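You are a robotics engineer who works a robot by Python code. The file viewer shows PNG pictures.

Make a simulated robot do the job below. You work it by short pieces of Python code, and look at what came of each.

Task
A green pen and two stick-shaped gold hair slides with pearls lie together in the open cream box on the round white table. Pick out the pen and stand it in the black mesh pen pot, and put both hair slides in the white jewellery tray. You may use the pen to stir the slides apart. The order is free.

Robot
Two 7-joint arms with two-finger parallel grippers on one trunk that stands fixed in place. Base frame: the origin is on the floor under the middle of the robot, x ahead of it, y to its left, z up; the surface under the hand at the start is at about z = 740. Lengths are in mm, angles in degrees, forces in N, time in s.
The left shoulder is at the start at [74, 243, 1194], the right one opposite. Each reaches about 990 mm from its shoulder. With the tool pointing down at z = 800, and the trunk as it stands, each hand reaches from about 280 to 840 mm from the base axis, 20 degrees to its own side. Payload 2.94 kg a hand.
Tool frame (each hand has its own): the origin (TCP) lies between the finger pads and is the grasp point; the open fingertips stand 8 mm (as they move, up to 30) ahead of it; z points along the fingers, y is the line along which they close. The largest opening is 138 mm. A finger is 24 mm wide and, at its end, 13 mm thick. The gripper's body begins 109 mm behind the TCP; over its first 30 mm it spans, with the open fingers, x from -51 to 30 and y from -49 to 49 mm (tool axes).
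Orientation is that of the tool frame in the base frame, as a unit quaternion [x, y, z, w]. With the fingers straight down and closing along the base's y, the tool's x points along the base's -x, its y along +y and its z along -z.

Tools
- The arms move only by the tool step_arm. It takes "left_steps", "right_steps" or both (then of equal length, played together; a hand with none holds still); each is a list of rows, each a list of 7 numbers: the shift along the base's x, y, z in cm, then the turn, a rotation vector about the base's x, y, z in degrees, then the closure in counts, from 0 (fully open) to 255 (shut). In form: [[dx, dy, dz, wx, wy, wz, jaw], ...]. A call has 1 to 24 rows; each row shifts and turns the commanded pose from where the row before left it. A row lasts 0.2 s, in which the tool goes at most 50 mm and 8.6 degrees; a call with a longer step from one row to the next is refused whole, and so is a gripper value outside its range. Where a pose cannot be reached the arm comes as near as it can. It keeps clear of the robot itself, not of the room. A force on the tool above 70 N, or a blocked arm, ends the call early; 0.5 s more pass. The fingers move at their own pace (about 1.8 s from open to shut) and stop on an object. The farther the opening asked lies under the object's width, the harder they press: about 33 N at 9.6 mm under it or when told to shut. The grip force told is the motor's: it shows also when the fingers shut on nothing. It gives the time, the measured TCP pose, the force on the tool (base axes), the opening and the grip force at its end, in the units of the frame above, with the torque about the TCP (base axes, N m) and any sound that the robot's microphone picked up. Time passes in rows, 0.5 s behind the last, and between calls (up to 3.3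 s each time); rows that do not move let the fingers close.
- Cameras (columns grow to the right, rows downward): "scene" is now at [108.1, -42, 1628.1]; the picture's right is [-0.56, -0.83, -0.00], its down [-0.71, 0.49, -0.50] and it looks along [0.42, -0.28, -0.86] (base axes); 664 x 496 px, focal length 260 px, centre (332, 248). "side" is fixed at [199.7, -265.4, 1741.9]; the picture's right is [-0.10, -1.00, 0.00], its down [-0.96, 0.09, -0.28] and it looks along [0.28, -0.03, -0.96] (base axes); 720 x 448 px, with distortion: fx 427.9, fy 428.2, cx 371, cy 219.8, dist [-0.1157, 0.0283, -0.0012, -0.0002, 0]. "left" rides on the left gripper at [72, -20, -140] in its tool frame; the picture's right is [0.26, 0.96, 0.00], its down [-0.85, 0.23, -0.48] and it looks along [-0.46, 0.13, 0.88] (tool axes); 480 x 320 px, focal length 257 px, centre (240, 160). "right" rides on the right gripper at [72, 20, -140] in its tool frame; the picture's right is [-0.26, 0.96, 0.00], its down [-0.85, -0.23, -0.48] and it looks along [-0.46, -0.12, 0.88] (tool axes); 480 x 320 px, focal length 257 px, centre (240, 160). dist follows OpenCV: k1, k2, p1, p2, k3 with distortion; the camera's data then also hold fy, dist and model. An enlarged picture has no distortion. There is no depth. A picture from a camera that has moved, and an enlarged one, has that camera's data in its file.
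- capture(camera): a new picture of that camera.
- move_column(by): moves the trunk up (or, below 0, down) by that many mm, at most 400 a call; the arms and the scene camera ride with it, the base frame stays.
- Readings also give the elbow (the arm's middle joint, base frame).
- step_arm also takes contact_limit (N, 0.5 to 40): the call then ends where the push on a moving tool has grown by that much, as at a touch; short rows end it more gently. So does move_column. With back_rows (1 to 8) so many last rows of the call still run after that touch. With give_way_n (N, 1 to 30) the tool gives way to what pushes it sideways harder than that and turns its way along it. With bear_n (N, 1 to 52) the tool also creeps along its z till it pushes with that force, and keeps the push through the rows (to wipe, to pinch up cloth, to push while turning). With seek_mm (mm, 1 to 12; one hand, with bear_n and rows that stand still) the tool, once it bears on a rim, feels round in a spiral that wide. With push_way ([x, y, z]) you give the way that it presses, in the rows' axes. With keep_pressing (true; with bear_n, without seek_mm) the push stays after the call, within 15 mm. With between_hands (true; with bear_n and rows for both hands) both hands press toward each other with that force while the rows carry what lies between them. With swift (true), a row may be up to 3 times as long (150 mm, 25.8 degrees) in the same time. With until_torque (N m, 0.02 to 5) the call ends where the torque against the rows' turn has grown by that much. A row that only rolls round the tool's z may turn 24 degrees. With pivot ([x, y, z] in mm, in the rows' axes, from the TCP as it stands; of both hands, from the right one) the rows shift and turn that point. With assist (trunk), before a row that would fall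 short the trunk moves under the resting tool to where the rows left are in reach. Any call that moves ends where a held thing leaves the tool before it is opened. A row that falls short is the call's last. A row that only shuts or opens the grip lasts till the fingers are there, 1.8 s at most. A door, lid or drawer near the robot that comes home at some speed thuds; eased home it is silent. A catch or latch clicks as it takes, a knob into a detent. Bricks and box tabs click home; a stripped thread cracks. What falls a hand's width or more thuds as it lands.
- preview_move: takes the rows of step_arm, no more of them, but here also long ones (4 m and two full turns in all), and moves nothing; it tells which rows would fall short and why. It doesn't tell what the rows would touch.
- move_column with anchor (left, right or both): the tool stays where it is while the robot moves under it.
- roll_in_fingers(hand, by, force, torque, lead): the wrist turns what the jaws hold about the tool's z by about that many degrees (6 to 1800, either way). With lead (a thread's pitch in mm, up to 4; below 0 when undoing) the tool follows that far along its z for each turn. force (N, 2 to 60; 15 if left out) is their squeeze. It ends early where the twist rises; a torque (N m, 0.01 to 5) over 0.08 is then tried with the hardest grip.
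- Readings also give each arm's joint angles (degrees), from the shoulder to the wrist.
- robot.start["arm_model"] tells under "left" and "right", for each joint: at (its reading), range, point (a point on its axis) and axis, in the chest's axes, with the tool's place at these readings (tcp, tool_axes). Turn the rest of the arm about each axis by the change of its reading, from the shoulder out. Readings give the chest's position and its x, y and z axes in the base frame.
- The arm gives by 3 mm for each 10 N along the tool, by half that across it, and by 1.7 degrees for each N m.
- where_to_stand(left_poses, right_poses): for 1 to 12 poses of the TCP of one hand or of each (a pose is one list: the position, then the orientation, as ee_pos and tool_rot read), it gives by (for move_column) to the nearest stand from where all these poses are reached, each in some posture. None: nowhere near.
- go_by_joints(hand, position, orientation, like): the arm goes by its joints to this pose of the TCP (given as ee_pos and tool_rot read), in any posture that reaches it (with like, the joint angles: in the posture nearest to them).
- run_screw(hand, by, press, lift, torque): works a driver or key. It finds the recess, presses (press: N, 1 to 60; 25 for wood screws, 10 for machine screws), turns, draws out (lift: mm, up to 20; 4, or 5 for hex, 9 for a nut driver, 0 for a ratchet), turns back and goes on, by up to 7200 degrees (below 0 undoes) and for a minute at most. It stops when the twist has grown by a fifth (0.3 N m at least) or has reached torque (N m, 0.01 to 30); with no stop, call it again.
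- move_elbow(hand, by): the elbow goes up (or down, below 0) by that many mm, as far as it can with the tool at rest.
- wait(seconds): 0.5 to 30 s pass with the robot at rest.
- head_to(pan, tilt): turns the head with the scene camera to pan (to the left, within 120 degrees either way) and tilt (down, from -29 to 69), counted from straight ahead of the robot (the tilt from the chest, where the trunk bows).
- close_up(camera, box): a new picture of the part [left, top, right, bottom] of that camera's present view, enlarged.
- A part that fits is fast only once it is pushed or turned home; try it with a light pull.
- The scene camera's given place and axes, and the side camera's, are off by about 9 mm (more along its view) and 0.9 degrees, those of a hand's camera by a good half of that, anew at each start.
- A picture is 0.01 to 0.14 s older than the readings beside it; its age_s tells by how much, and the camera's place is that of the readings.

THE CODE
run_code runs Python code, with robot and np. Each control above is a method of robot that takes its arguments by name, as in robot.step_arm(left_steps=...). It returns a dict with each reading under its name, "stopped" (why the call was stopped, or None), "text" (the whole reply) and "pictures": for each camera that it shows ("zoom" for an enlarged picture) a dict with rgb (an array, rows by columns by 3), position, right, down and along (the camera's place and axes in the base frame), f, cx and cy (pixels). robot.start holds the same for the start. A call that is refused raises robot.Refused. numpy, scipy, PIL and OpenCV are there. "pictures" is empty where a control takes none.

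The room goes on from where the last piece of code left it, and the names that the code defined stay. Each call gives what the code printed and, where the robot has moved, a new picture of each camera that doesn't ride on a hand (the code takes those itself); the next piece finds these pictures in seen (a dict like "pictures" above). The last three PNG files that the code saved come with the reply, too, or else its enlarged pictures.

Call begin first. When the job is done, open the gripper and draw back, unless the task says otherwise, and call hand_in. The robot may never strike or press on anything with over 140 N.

Request:
begin()

```text
The code runs in /workdir/runs/start0.
t: 0.0
left_ee_pos: [509.6, -2.7, 1045.0]
left_tool_rot: [0.0, 1.0, 0.0, 0.0]
left_wrist_force: [-1.0, 0.4, -0.2]
left_torque: [0.02, -0.02, 0.01]
left_opening: 138.0
left_grip_force: 0.0
left_joint angles: [82.1, 31.2, -46.2, 112.1, 91.5, -115.0, 94.9]
left_elbow: [441.8, 316.6, 1154.9]
right_ee_pos: [395.7, -552.3, 1040.9]
right_tool_rot: [-0.001, 1.0, 0.0, -0.001]
right_wrist_force: [0.1, 0.1, 0.6]
right_torque: [0.01, -0.04, 0.01]
right_opening: 138.0
right_grip_force: 0.0
right_joint angles: [24.1, 128.8, -27.3, 119.7, 122.0, -69.4, 15.1]
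right_elbow: [55.1, -548.5, 1405.7]
trunk travel left (down, up): [-350.0, 384.0]
chest position: [31.7, 0.3, 1179.3]
chest axes: [[0.9963, 0.0004, -0.0854], [-0.0004, 1.0, 0.0003], [0.0854, -0.0003, 0.9963]]
head pan, tilt: [-34.3, 59.7]
at 0 s; pictures: scene, side
```

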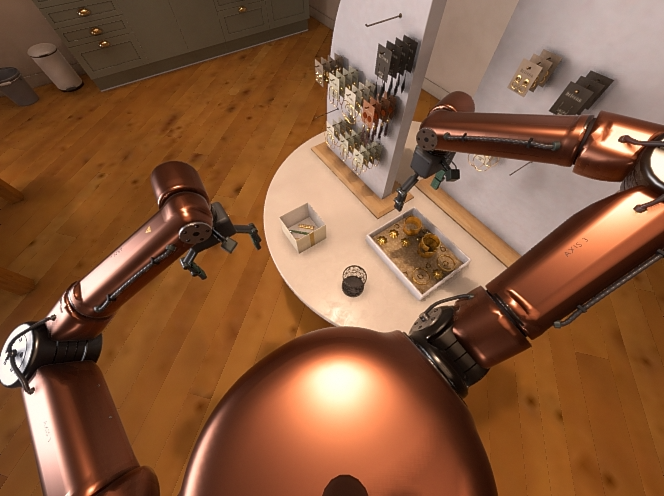

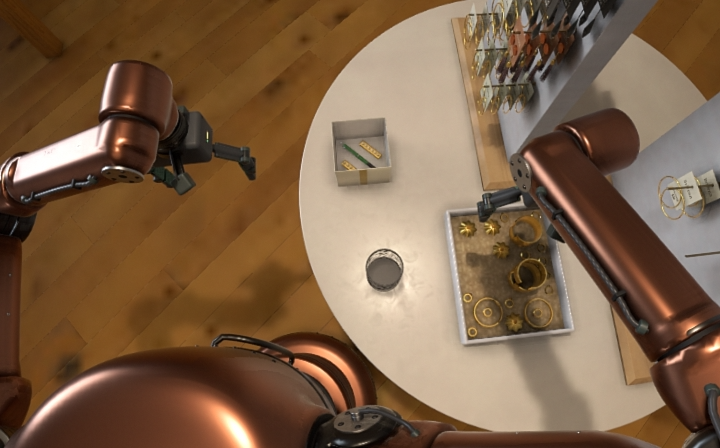

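```python
from PIL import Image
print(robot.start.keys())
print(robot.start['arm_model'])
def save(p,name,scale=1):
    im=Image.fromarray(np.asarray(p['rgb']).astype(np.uint8))
    if scale!=1: im=im.resize((int(im.width*scale),int(im.height*scale)),Image.LANCZOS)
    im.save(name)
z1=robot.close_up(camera='side',box=[315,105,415,195])
z2=robot.close_up(camera='side',box=[420,190,600,360])
z3=robot.close_up(camera='scene',box=[260,185,400,310])
for z,n in ((z1,'a'),(z2,'b'),(z3,'c')):
    p=z['pictures']['zoom']; save(p,n+'.png'); print({k:v for k,v in p.items() if k!='rgb'},p['rgb'].shape)
```

```text
dict_keys(['stopped', 'text', 't', 'left_ee_pos', 'left_tool_rot', 'left_wrist_force', 'left_torque', 'left_opening', 'left_grip_force', 'left_joint angles', 'left_elbow', 'right_ee_pos', 'right_tool_rot', 'right_wrist_force', 'right_torque', 'right_opening', 'right_grip_force', 'right_joint angles', 'right_elbow', 'trunk travel left (down, up)', 'chest position', 'chest axes', 'head pan, tilt', 'pictures', 'arm_model'])
{'left': {'at': [82.12, 31.17, -46.24, 112.08, 91.47, -114.99, 94.93], 'range': [[-66.0, 170.0], [-23.0, 147.0], [-147.0, 147.0], [2.0, 144.0], [-164.0, 164.0], [-115.0, 115.0], [-172.0, 172.0]], 'point': [[19.7, 175.3, 0.0], [41.3, 243.7, 18.0], [149.3, 274.0, 11.8], [409.7, 317.5, 10.7], [428.5, 215.2, 60.0], [466.9, -2.6, 162.9], [471.6, -2.6, 108.1]], 'axis': [[0.0001, -0.9554, -0.2952], [0.1369, -0.2924, 0.9464], [-0.9612, -0.2702, 0.0555], [0.0667, -0.4232, -0.9036], [0.1133, 0.903, -0.4146], [-0.9927, 0.0855, -0.0851], [-0.0853, 0.0003, 0.9964]], 'slides': [False, False, False, False, False, False, False], 'tcp': [488.9, -2.7, -93.1], 'tool_axes': [[-0.9964, -0.0004, -0.0853], [-0.0004, 1.0, -0.0004], [0.0853, -0.0003, -0.9964]]}, 'right': {'at':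 [24.11, 128.76, -27.32, 119.74, 122.04, -69.37, 15.1], 'range': [[-66.0, 170.0], [-23.0, 147.0], [-147.0, 147.0], [2.0, 144.0], [-164.0, 164.0], [-115.0, 115.0], [-172.0, 172.0]], 'point': [[19.6, -174.6, 0.1], [28.6, -247.9, 2.0], [11.7, -336.5, 68.9], [3.5, -548.7, 225.8], [117.7, -546.0, 212.3], [353.3, -551.8, 149.4], [358.0, -551.8, 94.6]], 'axis': [[-0.0001, -0.9552, 0.2958], [-0.9127, -0.1208, -0.3904], [-0.1504, -0.789, 0.5957], [0.0813, 0.5906, 0.8028], [0.9301, 0.2445, -0.2741], [0.2605, -0.9652, 0.0229], [0.0853, -0.0007, -0.9964]], 'slides': [False, False, False, False, False, False, False], 'tcp': [375.3, -551.9, -106.7], 'tool_axes': [[-0.9964, -0.001, -0.0853], [-0.001, 1.0, -0.0007], [0.0853, -0.0007, -0.9964]]}}
{'position': array([ 199.7, -265.4, 1741.9]), 'right': array([-0.0967, -0.9953,  0.    ]), 'down': array([-0.9556,  0.0929, -0.2796]), 'along': array([ 0.2783, -0.027 , -0.9601]), 'f': 2117.4, 'cx': 389.9, 'cy': 572.6, 'age_s': 0.088} (450, 720, 3)
{'position': array([ 199.7, -265.4, 1741.9]), 'right': array([-0.0967, -0.9953,  0.    ]), 'down': array([-0.9556,  0.0929, -0.2796]), 'along': array([ 0.2783, -0.027 , -0.9601]), 'f': 1083.5, 'cx': -6.1, 'cy': 77.4, 'age_s': 0.088} (450, 720, 3)
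{'position': array([ 108.1,  -42. , 1628.1]), 'right': array([-5.638e-01, -8.259e-01, -1.000e-04]), 'down': array([-0.713 ,  0.4868, -0.5047]), 'along': array([ 0.4169, -0.2845, -0.8633]), 'f': 1032.2, 'cx': 339.9, 'cy': 250.0, 'age_s': 0.036} (496, 664, 3)
at 0 s; pictures: a.png, b.png, c.png
```

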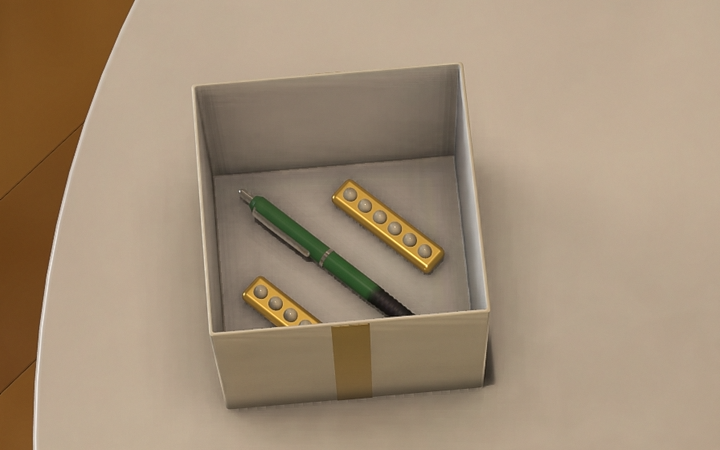

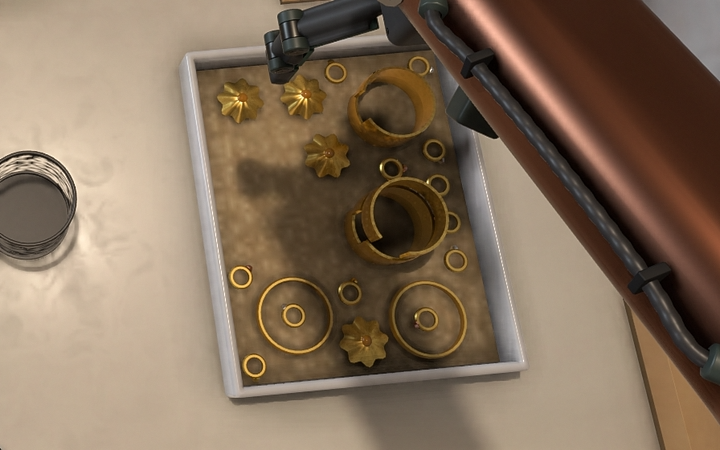

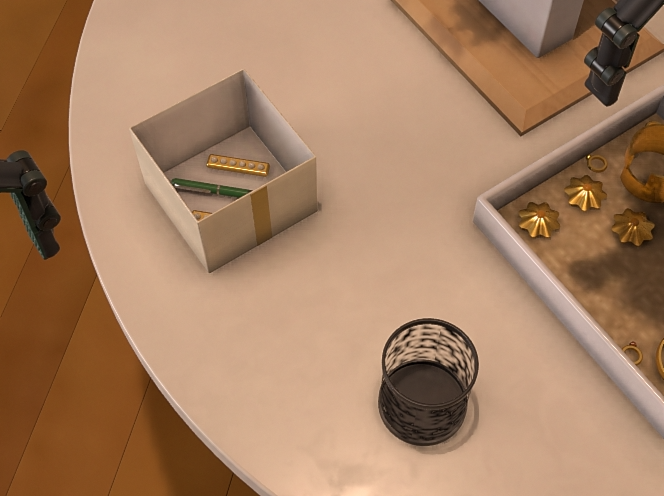

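```python
from scipy.spatial.transform import Rotation as R
def ray(p,u,v):
    d=np.array(p['along'])+np.array(p['right'])*(u-p['cx'])/p['f']+np.array(p['down'])*(v-p['cy'])/p['f']
    return np.array(p['position'],float),d/np.linalg.norm(d)
def onz(p,u,v,z):
    o,d=ray(p,u,v); return o+d*(z-o[2])/d[2]
def tri(*obs):
    A=np.zeros((3,3));b=np.zeros(3);rs=[]
    for p,u,v in obs:
        o,d=ray(p,u,v);M=np.eye(3)-np.outer(d,d);A+=M;b+=M@o;rs.append((o,M))
    x=np.linalg.solve(A,b)
    return x.round(1),[round(float(np.linalg.norm(M@(x-o))),1) for o,M in rs]
def proj(p,X):
    d=np.array(X,float)-p['position']; w=d@p['along']
    return np.array([p['cx']+p['f']*(d@p['right'])/w,p['cy']+p['f']*(d@p['down'])/w])
np.set_printoptions(precision=2,suppress=True)
A=z1['pictures']['zoom'];B=z2['pictures']['zoom'];C=z3['pictures']['zoom']
for n,a,c in [('FL',(193,87),(131,128)),('FR',(462,63),(243,70)),('NR',(489,310),(316,157)),('NL',(211,334),(199,222)),('NLb',(227,408),(209,272)),('NRb',(484,386),(317,208)),('FRb',(455,156),(250,126)),('pen end',(241,191),(170,182))]:
    print(n,tri((A,*a),(C,*c)),onz(A,*a,740),onz(C,*c,740))
print('pot top',tri((B,22,198),(C,430,362)))
print('pot bot',onz(B,24,215,742),onz(C,423,403,742))
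print('tray',tri((B,186,55),(C,480,198)))
for uv in [(186,55),(232,396),(525,368),(260,200)]: print(onz(B,*uv,775),onz(B,*uv,745))
for uv in [(241,191),(410,315),(342,190),(438,265),(253,285)]: print(onz(A,*uv,748))
```

```text
FL (array([ 721.9, -218.5,  822.7]), [2.7, 2.7]) [ 766.02 -215.92  740.  ] [ 788.05 -235.27  740.  ]
FR (array([ 728.4, -350.1,  813.6]), [3.7, 3.7]) [ 766.4  -358.82  740.  ] [ 788.73 -376.33  740.  ]
NR (array([ 593.2, -348.7,  820.3]), [3.1, 3.1]) [ 624.41 -357.54  740.  ] [ 644.76 -377.81  740.  ]
NL (array([ 591.4, -218.1,  824.2]), [2.3, 2.3]) [ 624.97 -215.09  740.  ] [ 644.56 -235.35  740.  ]
NLb (array([ 591.5, -217.8,  729. ]), [3.5, 3.5]) [ 584.1  -220.18  740.  ] [ 588.91 -214.11  740.  ]
NRb (array([ 591.7, -348.8,  730.2]), [5.0, 5.0]) [ 583.36 -350.46  740.  ] [ 591.18 -343.37  740.  ]
FRb (array([ 723.9, -348.4,  725.9]), [4.3, 4.3]) [ 712.6 -349.4  740. ] [ 718.48 -341.9   740.  ]
pen end (array([ 705.4, -236.2,  736.8]), [0.5, 0.5]) [ 703.36 -236.49  740.  ] [ 703.72 -235.26  740.  ]
pot top (array([ 355.4, -303.2,  840.9]), [1.8, 1.8])
pot bot [ 354.62 -308.44  742.  ] [ 359.18 -305.37  742.  ]
tray (array([ 487.4, -471.7,  776. ]), [3.6, 3.6])
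[ 484.31 -473.49  775.  ] [ 493.15 -479.95  745.  ]
[ 177.49 -468.    775.  ] [ 176.8  -474.28  745.  ]
[ 175.98 -723.07  775.  ] [ 175.24 -737.27  745.  ]
[ 342.46 -519.79  775.  ] [ 346.89 -527.69  745.  ]
[ 699.34 -236.72  748.  ]
[ 622.16 -316.65  748.  ]
[ 694.87 -288.64  748.  ]
[ 648.21 -333.61  748.  ]
[ 646.3  -238.74  748.  ]
at 0 s; pictures: none, as the robot has not moved
```

```python
l=robot.capture(camera='left')['pictures']['left']; r=robot.capture(camera='right')['pictures']['right']
save(l,'a.png',2); save(r,'b.png',2)
z=robot.close_up(camera='scene',box=[160,180,290,300])['pictures']['zoom']; save(z,'c.png')
print({k:v for k,v in r.items() if k!='rgb'})
```

```text
{'position': array([ 323.7, -532.8, 1178.7]), 'right': array([ 0.26,  0.97, -0.  ]), 'down': array([ 0.85, -0.23,  0.48]), 'along': array([ 0.46, -0.13, -0.88]), 'f': 257.3, 'cx': 240.0, 'cy': 160.0, 'age_s': 0.032}
at 0 s; pictures: a.png, b.png, c.png
```

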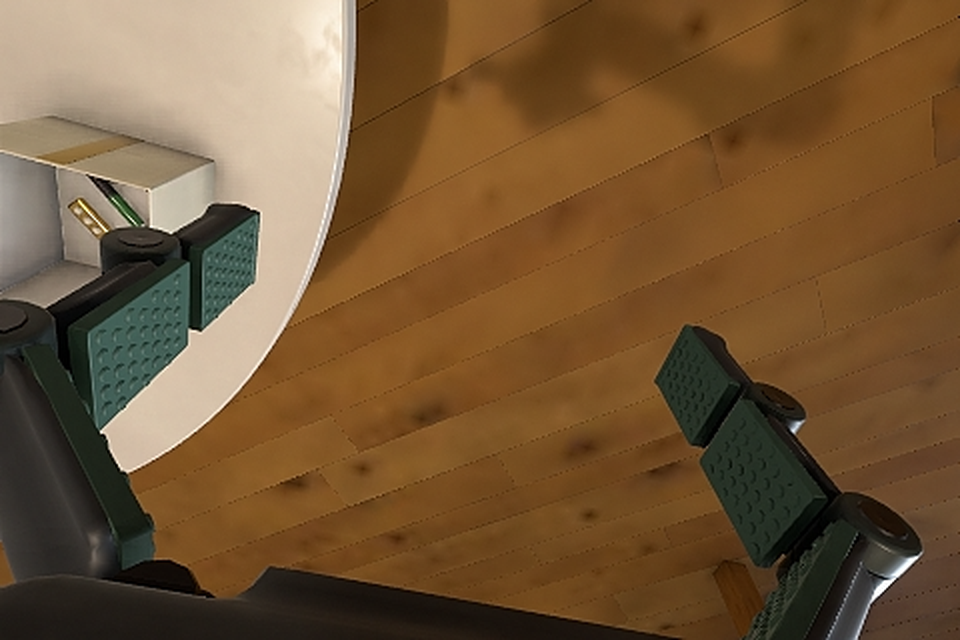

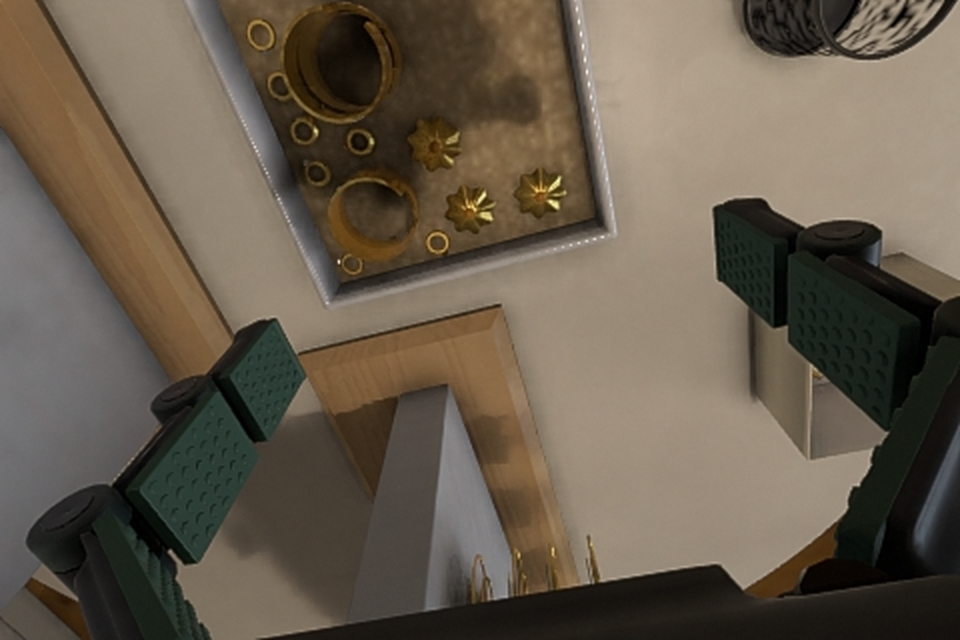

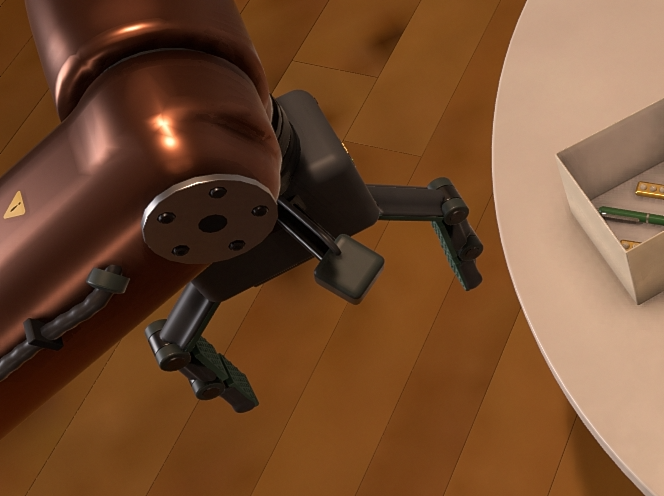

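```python
S={'last':robot.start}
JAW={'left':0,'right':0}
def upd(r):
    S['last']=r; return r
def pose(h):
    r=S['last']; return np.array(r[h+'_ee_pos'],float),R.from_quat(r[h+'_tool_rot'])
def rep(h,r=None):
    r=r or S['last']
    print(h,'t',r['t'],'pos',r[h+'_ee_pos'],'q',r[h+'_tool_rot'],'F',r[h+'_wrist_force'],'open',r[h+'_opening'],'grip',r[h+'_grip_force'],'J',r[h+'_joint angles'],'elb',r[h+'_elbow'],'stopped',r['stopped'])
    for l in r['text'].split('\n'):
        if 'sound' in l.lower() or 'short' in l.lower() or 'heard' in l.lower(): print('  !!',l)
def rows_to(h,pos=None,rot=None,jaw=None,mm=30,deg=7,start=None):
    p,q=start or pose(h)
    dp=np.zeros(3) if pos is None else np.array(pos,float)-p
    w=np.zeros(3) if rot is None else np.degrees((rot*q.inv()).as_rotvec())
    n=int(max(1,np.ceil(np.linalg.norm(dp)/mm),np.ceil(np.linalg.norm(w)/deg)))
    j=JAW[h] if jaw is None else jaw
    return [[*map(float,dp/n/10),*map(float,w/n),j] for _ in range(n)]
def run(h,rows,**kw):
    for i in range(0,len(rows),24):
        r=upd(robot.step_arm(**{h+'_steps':rows[i:i+24]},**kw))
        JAW[h]=rows[i:i+24][-1][6]
        if r['stopped']: break
    return r
def go(h,pos=None,rot=None,jaw=None,mm=30,deg=7,quiet=False,**kw):
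    r=run(h,rows_to(h,pos,rot,jaw,mm,deg),**kw)
    if not quiet: rep(h)
    return r
def grip(h,j,n=1):
    r=run(h,[[0,0,0,0,0,0,j]]*n); rep(h); return r
def prev(h,wps):
    st=pose(h); rows=[]
    for pos,rot in wps:
        rr=rows_to(h,pos,rot,None,120,25,start=st); rows+=rr
        st=(np.array(pos,float) if pos is not None else st[0], rot if rot is not None else st[1])
    print(robot.preview_move(**{h+'_steps':rows})['text'])
def frame(x,z):
    z=np.array(z,float);z/=np.linalg.norm(z);x=np.array(x,float);x-=z*(x@z);x/=np.linalg.norm(x)
    return R.from_matrix(np.column_stack([x,np.cross(z,x),z]))
def down(a,tilt=0):
    # tool x at azimuth a; tilt>0 leans the fingers toward tool +x
    x=np.array([np.cos(np.radians(a)),np.sin(np.radians(a)),0]);t=np.radians(tilt)
    return frame(x*np.cos(t)+np.array([0,0,1])*np.sin(t),np.array([0,0,-1])*np.cos(t)+x*np.sin(t))
def cap(c): return robot.capture(camera=c)['pictures'][c]
def zoom(c,box): return robot.close_up(camera=c,box=[int(b) for b in box])['pictures']['zoom']
grip('left',205)
print(S['last']['text'])
za=zoom('side',[440,0,660,150]); zb=zoom('scene',[290,0,470,200]); save(za,'a.png');save(zb,'b.png')
save(cap('left'),'c.png',2)
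prev('left',[([560,-150,1000],down(110)),([640,-290,950],down(45)),([675,-264,770],down(45))])
```

```text
left t 1.8 pos [509.2, -3.0, 1044.8] q [0.0, 1.0, 0.0, -0.001] F [0.7, 0.9, 0.1] open 26.8 grip 0.0 J [82.1, 31.1, -46.3, 112.0, 91.6, -115.1, 95.0] elb [441.8, 316.6, 1154.9] stopped None
t: 1.8
left_ee_pos: [509.2, -3.0, 1044.8]
left_tool_rot: [0.0, 1.0, 0.0, -0.001]
left_wrist_force: [0.7, 0.9, 0.1]
left_mean force: [0.15, -0.02, -0.02]
left_torque: [-0.03, -0.02, 0.0]
left_opening: 26.8
left_grip_force: 0.0
left_joint angles: [82.1, 31.1, -46.3, 112.0, 91.6, -115.1, 95.0]
left_elbow: [441.8, 316.6, 1154.9]
right_ee_pos: [395.5, -552.4, 1041.1]
right_tool_rot: [-0.001, 1.0, 0.0, -0.001]
right_wrist_force: [0.4, 0.1, -0.3]
right_mean force: [-0.21, -0.07, 0.05]
right_torque: [0.02, -0.03, -0.01]
right_opening: 138.0
right_grip_force: 0.0
right_joint angles: [24.1, 128.8, -27.3, 119.7, 122.1, -69.4, 15.1]
right_elbow: [55.1, -548.5, 1405.7]
left joints allow a turn about the tool's z of: [260.0, -80.0]
trunk travel left (down, up): [-350.0, 384.0]
chest position: [31.7, 0.3, 1179.3]
chest axes: [[0.9963, 0.0, -0.0854], [0.0, 1.0, 0.0003], [0.0854, -0.0003, 0.9963]]
head pan, tilt: [-34.3, 59.7]
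left hand would fall short: row 6, 7, 8 (row 6: the arm is stretched; short by 45.0 mm and 17.0 degrees; the last pose is in reach with the trunk moved by -200.0 mm; with assist the robot looks for a place from which the rows are in reach)
at 2 s; pictures: scene, side, a.png, b.png, c.png
```

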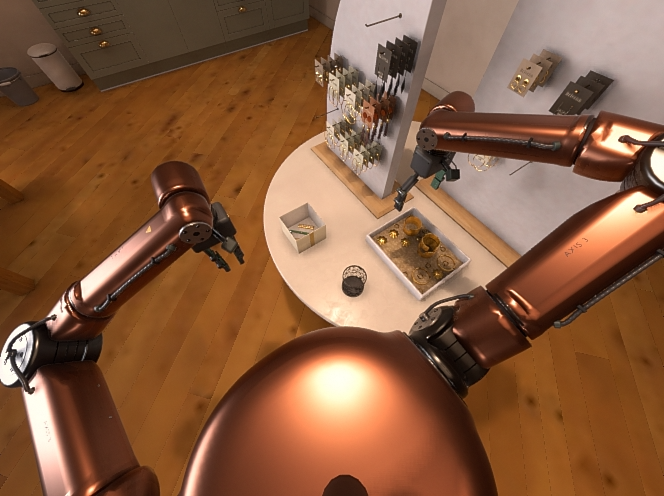

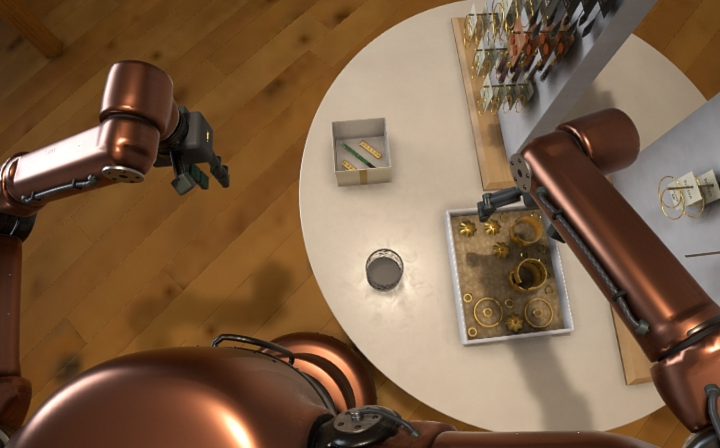

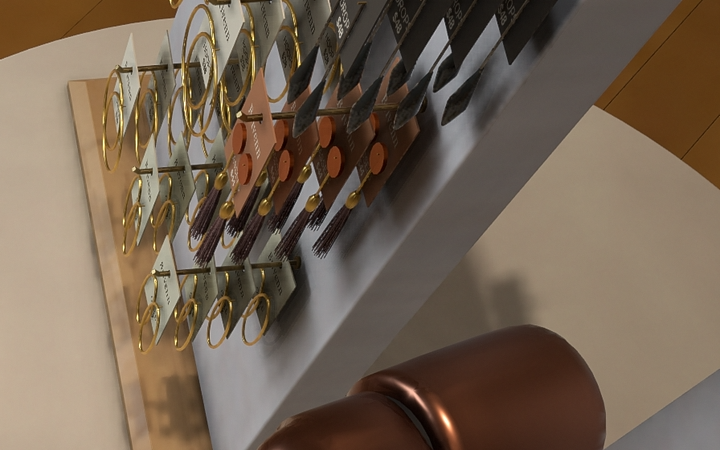

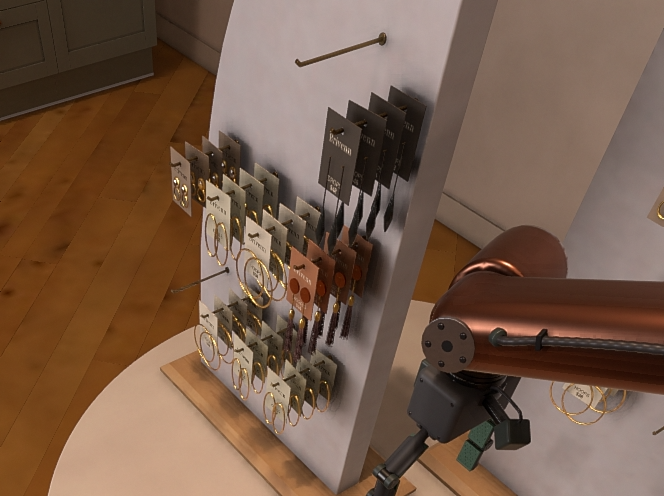

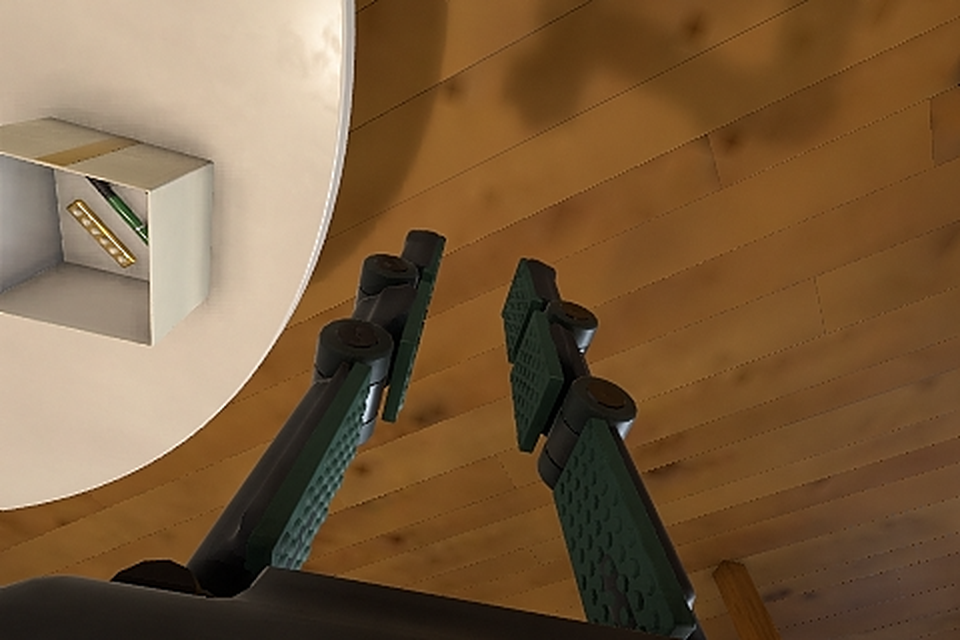

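```python
print('orange hook',tri((za,240,115),(zb,307,266)))
print('low hook',tri((za,154,273),(zb,276,392)))
print('low hook2',tri((za,135,169),(zb,238,352)))
print('panel base corner',tri((za,225,450),(zb,338,494)), onz(zb,338,494,760), onz(zb,362,478,760))
print('orange root',tri((za,424,110),(zb,357,244)))
prev('right',[([480,-330,1020],down(110)),([640,-290,950],down(45)),([675,-264,770],down(45))])
prev('right',[([480,-330,1020],down(200)),([640,-290,950],down(225)),([675,-264,770],down(225))])
def P(pos,rot): return [*map(float,pos),*map(float,rot.as_quat())]
for az in (-90,-60,-30,0,45,90):
    hz=frame([0,0,1],[np.cos(np.radians(az)),np.sin(np.radians(az)),0])
    for h in ('left','right'):
        r=robot.where_to_stand(**{h+'_poses':[P([675,-264,770],down(45)),P([675,-264,900],down(45)),P([355,-305,860],hz),P([355,-305,980],hz)]})
        print(az,h,r['text'])
```

```text
orange hook (array([ 646.9, -538.3, 1189.6]), [3.1, 3.1])
low hook (array([ 691.8, -552.8,  968.3]), [1.2, 1.2])
low hook2 (array([ 778.2, -547.3,  983.6]), [1.5, 1.5])
panel base corner (array([ 655. , -694. ,  690.1]), [8.4, 8.4]) [ 606.36 -647.34  760.  ] [ 610.81 -706.48  760.  ]
orange root (array([ 683. , -667.6, 1150.5]), [8.0, 8.0])
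every row is in reach
every row is in reach
-90 left by: None
-90 right by: None
-60 left by: None
-60 right by: 0.0
-30 left by: None
-30 right by: 100.0
0 left by: None
0 right by: 100.0
45 left by: None
45 right by: -100.0
90 left by: None
90 right by: -100.0
at 2 s; pictures: scene, side
```

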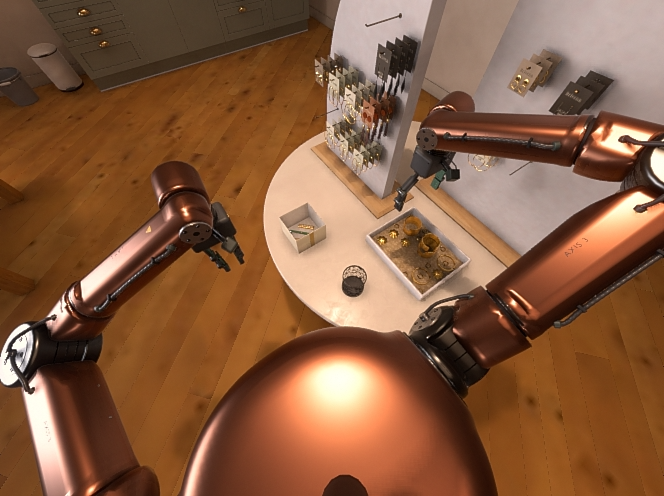

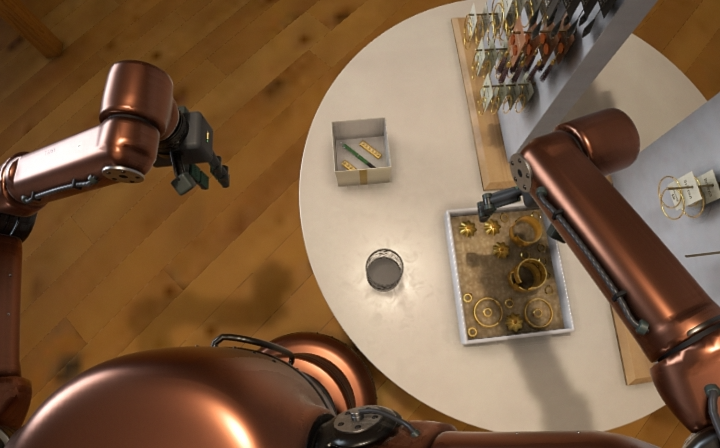

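```python
go('left',[500,120,1045])
go('right',[460,-380,1020],down(200),jaw=205)
go('right',[700,-240,930],down(225))
V1=cap('right'); save(V1,'a.png',2)
print(proj(V1,[655,-284,745]))
```

```text
left t 3.5 pos [501.8, 119.8, 1045.3] q [0.0, 1.0, 0.0, -0.001] F [0.3, -0.3, -0.6] open 26.8 grip 0.1 J [86.1, 56.6, -56.1, 123.1, 102.0, -100.4, 86.1] elb [381.9, 451.5, 1235.2] stopped None
right t 5.4 pos [464.0, -379.5, 1021.4] q [-0.173, 0.985, -0.002, -0.002] F [0.8, -0.3, 0.3] open 27.4 grip 0.1 J [44.9, 85.5, -22.4, 129.1, 100.1, -102.2, 35.4] elb [192.0, -597.8, 1198.8] stopped None
right t 8.0 pos [696.2, -242.6, 926.5] q [-0.383, 0.924, 0.002, 0.001] F [0.2, 0.0, -0.5] open 27.4 grip 0.0 J [72.4, 47.8, -52.9, 84.2, 79.4, -99.1, 2.5] elb [394.9, -428.1, 1135.4] stopped None
[224.01  37.92]
at 8 s; pictures: scene, side, a.png
```

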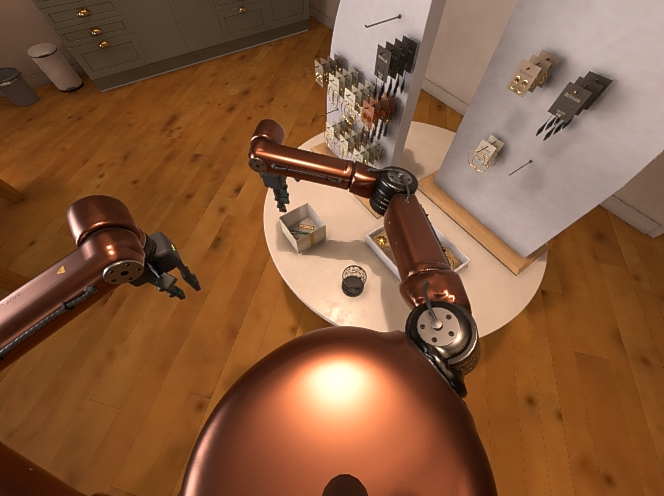

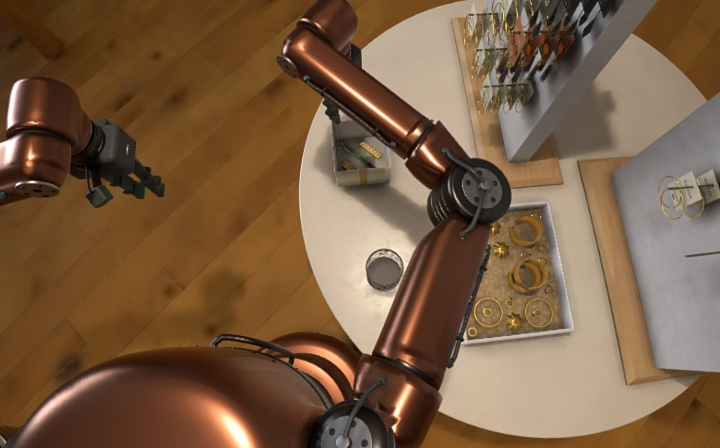

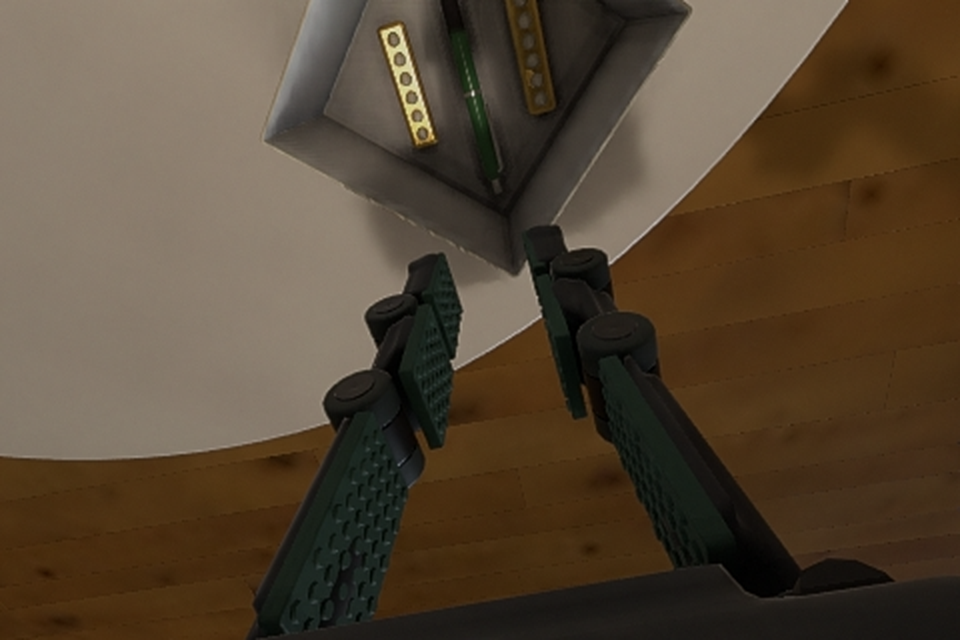

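```python
grip('right',205,2)
def go(h,pos=None,rot=None,jaw=None,mm=30,deg=7,quiet=False,settle=2,**kw):
    rows=rows_to(h,pos,rot,jaw,mm,deg)
    rows+= [[0,0,0,0,0,0,rows[-1][6]]]*settle
    r=run(h,rows,**kw)
    if not quiet: rep(h)
    return r
go('right',[665,-275,900],down(225))
V1=cap('right'); save(V1,'a.png',2)
c=proj(V1,[655,-284,745]); print(c)
Z1=zoom('right',[c[0]-105,max(0,c[1]-70),c[0]+105,max(0,c[1]-70)+140]); save(Z1,'b.png',2)
print({k:v for k,v in Z1.items() if k!='rgb'},Z1['rgb'].shape)
```

```text
right t 8.5 pos [696.1, -242.1, 926.0] q [-0.383, 0.924, 0.002, 0.003] F [0.2, 1.0, 0.2] open 27.4 grip 0.0 J [72.2, 47.9, -52.8, 84.5, 79.3, -98.9, 2.7] elb [389.1, -433.1, 1135.0] stopped None
right t 9.4 pos [664.5, -275.1, 900.9] q [-0.384, 0.923, 0.0, 0.001] F [0.2, -0.1, 0.5] open 27.4 grip 0.1 J [67.0, 54.1, -52.9, 93.0, 79.6, -96.5, 4.2] elb [366.2, -469.1, 1125.8] stopped None
[236.55  82.71]
{'position': array([ 599. , -311.4, 1040.3]), 'right': array([-0.5 ,  0.87, -0.  ]), 'down': array([0.76, 0.44, 0.48]), 'along': array([ 0.42,  0.24, -0.88]), 'f': 588.2, 'cx': 249.1, 'cy': 338.3, 'age_s': 0.025} (320, 480, 3)
at 9 s; pictures: scene, side, a.png, b.png
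```

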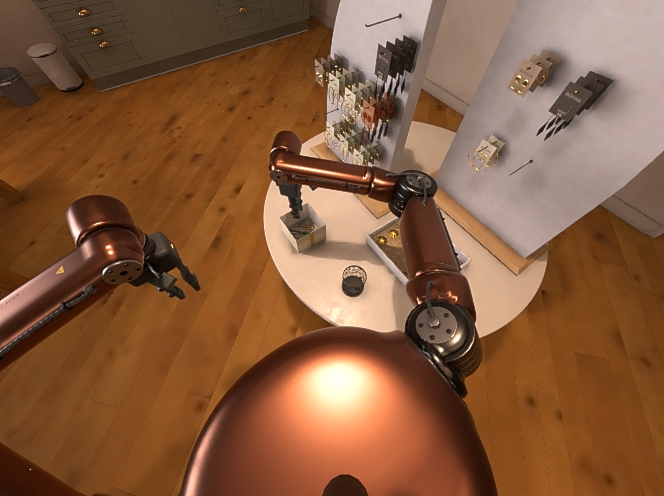

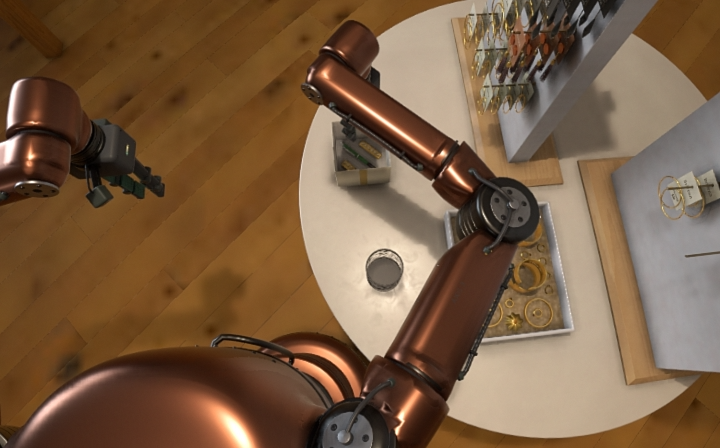

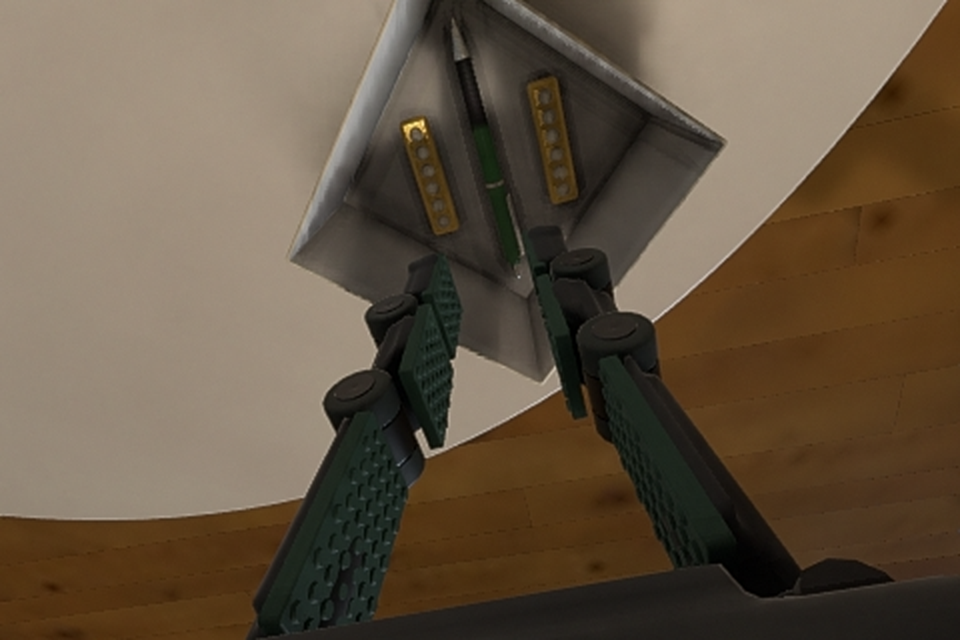

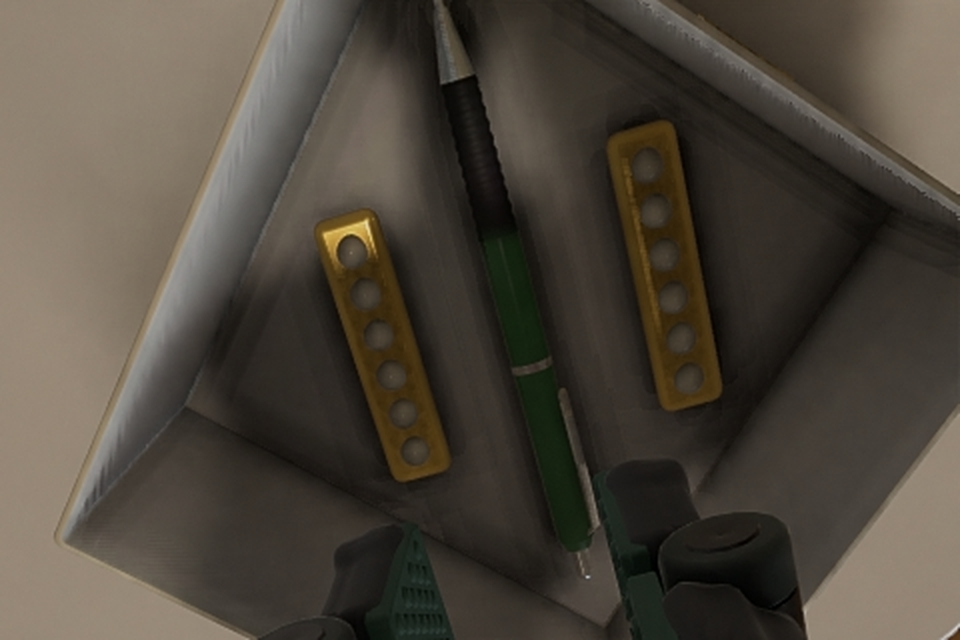

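```python
p0,q0=pose('right')
def intool(p,u,v,x,pq):
    o,d=ray(p,u,v); o=pq[1].inv().apply(o-pq[0]); d=pq[1].inv().apply(d); return (o+d*(x-o[0])/d[0]).round(1)
for n,uv in dict(k2L=(358,392),k2Lout=(323,402),k2R=(616,330),k2Rout=(655,326),k1L=(391,308),k1Lout=(365,315),k1R=(580,262),k1Rout=(607,258),tipLin=(444,254),tipLout=(408,266),tipRin=(525,232),tipRout=(560,227),baseR=(800,572),baseL=(255,605)).items():
    print(n,intool(V1,uv[0]/2,uv[1]/2,12,(p0,q0)))
pts=dict(clicker=((587,577),(241,190)),band=((532,368),(326,258)),s1far=((415,451),(350,194)),s1near=((351,250),(425,251)),s2far=((689,378),(261,292)),FRb=((186,406),(455,156)),FRt=((57,541),(462,63)))
for n,(a,b) in pts.items(): print(n,tri((Z1,a[0]/2,a[1]/2),(A,*b)),onz(Z1,a[0]/2,a[1]/2,748))
V1a=V1
go('right',[690,-310,900],down(160))
V2=cap('right'); save(V2,'a.png',2)
c=proj(V2,[655,-284,745]); print(c)
Z2=zoom('right',[c[0]-112,max(0,c[1]-75),c[0]+113,max(0,c[1]-75)+150]); save(Z2,'b.png',2)
```

```text
k2L [ 12.  -23.9 -45.8]
k2Lout [ 12.  -32.2 -46.6]
k2R [ 12.   34.4 -44.5]
k2Rout [ 12.   42.  -46.4]
k1L [ 12.  -22.7  -5.2]
k1Lout [ 12.  -30.7  -5.6]
k1R [12.  33.3 -5.6]
k1Rout [12.  40.5 -7.4]
tipLin [12.  -8.6 28.8]
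tipLout [ 12.  -21.5  26.1]
tipRin [12.  20.4 29.9]
tipRout [12.  32.  26.1]
baseR [  12.    41.5 -102.5]
baseL [ 12.  -28.7 -94.6]
clicker (array([ 686.4, -236.7,  778.6]), [2.0, 2.0]) [ 698.71 -226.59  748.  ]
band (array([ 652.5, -273.8,  764. ]), [3.7, 3.7]) [ 657.73 -268.28  748.  ]
s1far (array([ 679.2, -289.1,  778.7]), [3.3, 3.3]) [ 690.92 -283.41  748.  ]
s1near (array([ 653. , -323.3,  757. ]), [4.0, 4.0]) [ 655.22 -319.54  748.  ]
s2far (array([ 635.8, -240.7,  766.9]), [2.9, 2.9]) [ 640.35 -233.22  748.  ]
FRb (array([ 716. , -345.2,  732.1]), [4.9, 4.9]) [ 709.41 -338.8   748.  ]
FRt (array([ 793.8, -363.3,  689.6]), [1.0, 1.0]) [ 760.44 -354.4   748.  ]
right t 12.3 pos [692.6, -309.0, 900.0] q [0.175, 0.984, 0.001, -0.001] F [-0.3, 0.3, 0.0] open 27.4 grip 0.1 J [66.7, 52.1, -49.5, 84.0, 77.3, -98.2, 61.3] elb [370.7, -463.1, 1117.3] stopped None
[239.58  54.44]
at 12 s; pictures: scene, side, a.png, b.png
```

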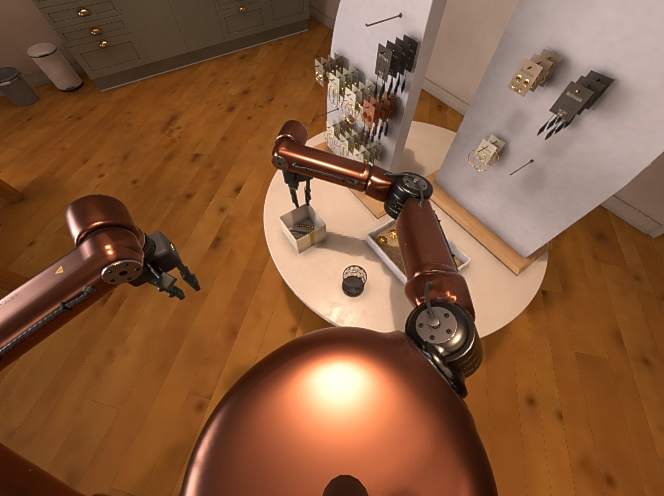

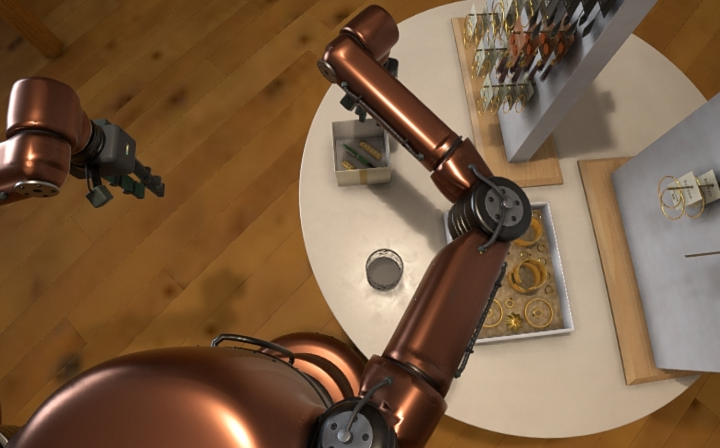

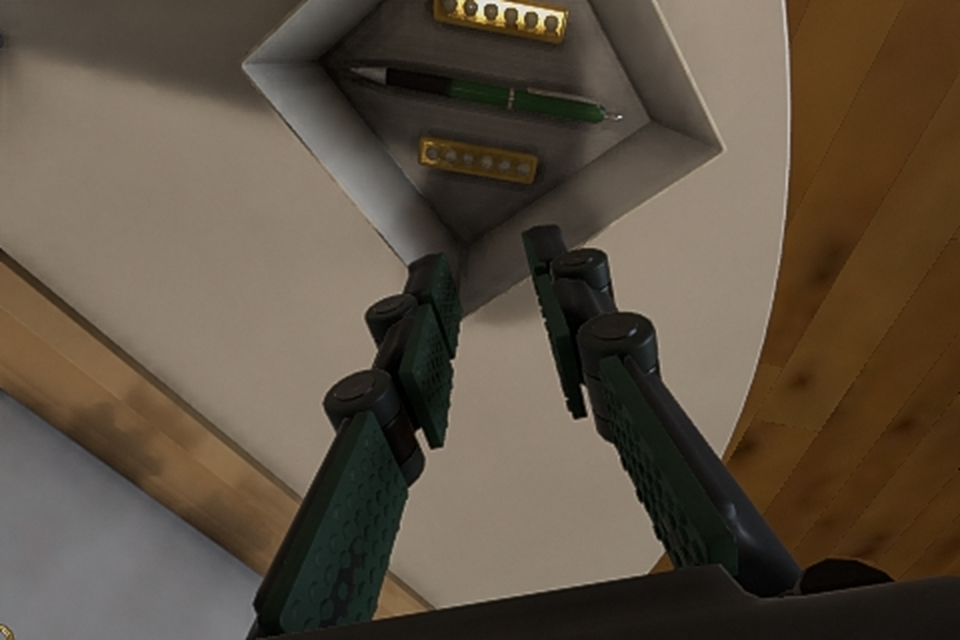

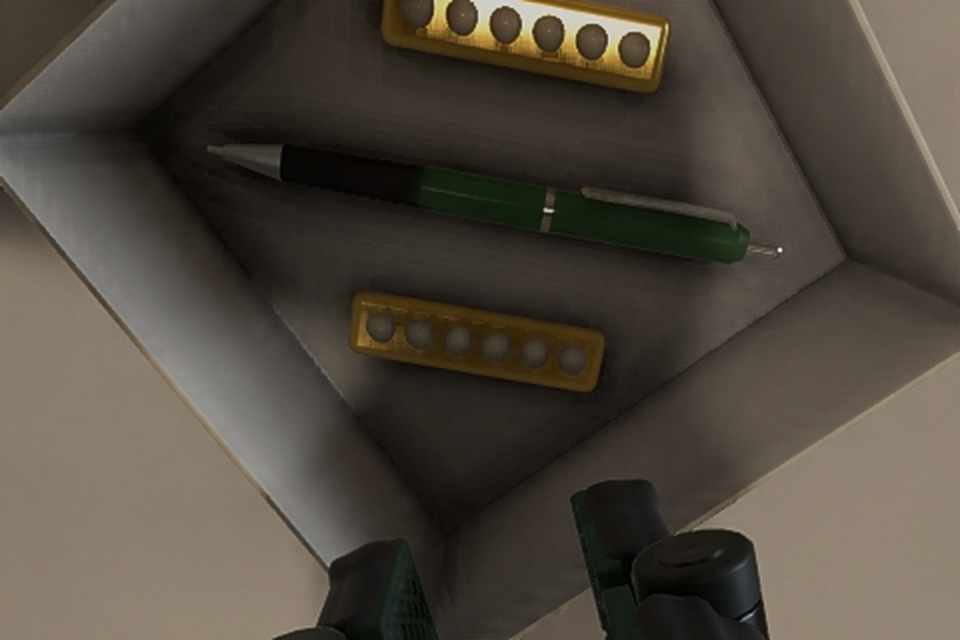

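```python
PQ={}
PQ['1']=(p0,q0); PQ['2']=pose('right')
def look(name,fn,h='right',at=(655,-284,745),w=240):
    V=cap(h); c=proj(V,at); hh=w*2//3
    l=int(np.clip(c[0]-w/2,0,480-w)); t=int(np.clip(c[1]-hh/2,0,320-hh))
    Z=zoom(h,[l,t,l+w,t+hh]); save(Z,fn,2); PQ[name]=pose(h); return V,Z
go('right',[655,-295,910],down(95))
V3,Z3=look('3','a.png')
go('right',[655,-280,910],down(200))
go('right',[645,-280,910],down(300))
V4,Z4=look('4','b.png')
go('right',[650,-284,900],down(200,-20))
V5,Z5=look('5','c.png')
```

```text
right t 14.8 pos [653.9, -293.8, 910.2] q [0.676, 0.737, 0.002, 0.001] F [0.6, 0.3, 0.2] open 27.4 grip 0.1 J [63.2, 55.1, -46.5, 95.3, 78.0, -100.4, 133.0] elb [350.4, -483.6, 1109.6] stopped None
right t 18.5 pos [655.1, -279.9, 910.9] q [-0.175, 0.985, -0.001, 0.001] F [0.5, -0.1, 0.3] open 27.4 grip 0.0 J [66.9, 55.9, -52.2, 95.4, 80.7, -97.3, 29.9] elb [358.3, -477.7, 1126.8] stopped None
right t 22.0 pos [643.3, -279.5, 908.4] q [0.867, -0.499, 0.0, -0.001] F [-0.4, -0.1, 0.4] open 27.4 grip 0.1 J [69.0, 58.9, -56.6, 98.1, 83.8, -94.0, -68.4] elb [354.3, -491.7, 1144.6] stopped None
right t 25.6 pos [649.2, -285.6, 901.2] q [-0.169, 0.97, 0.029, 0.171] F [0.2, -0.1, -0.3] open 27.4 grip 0.1 J [52.6, 64.9, -45.8, 113.0, 67.2, -78.8, 35.4] elb [289.3, -539.1, 1105.8] stopped None
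at 26 s; pictures: scene, side, a.png, b.png, c.png
```

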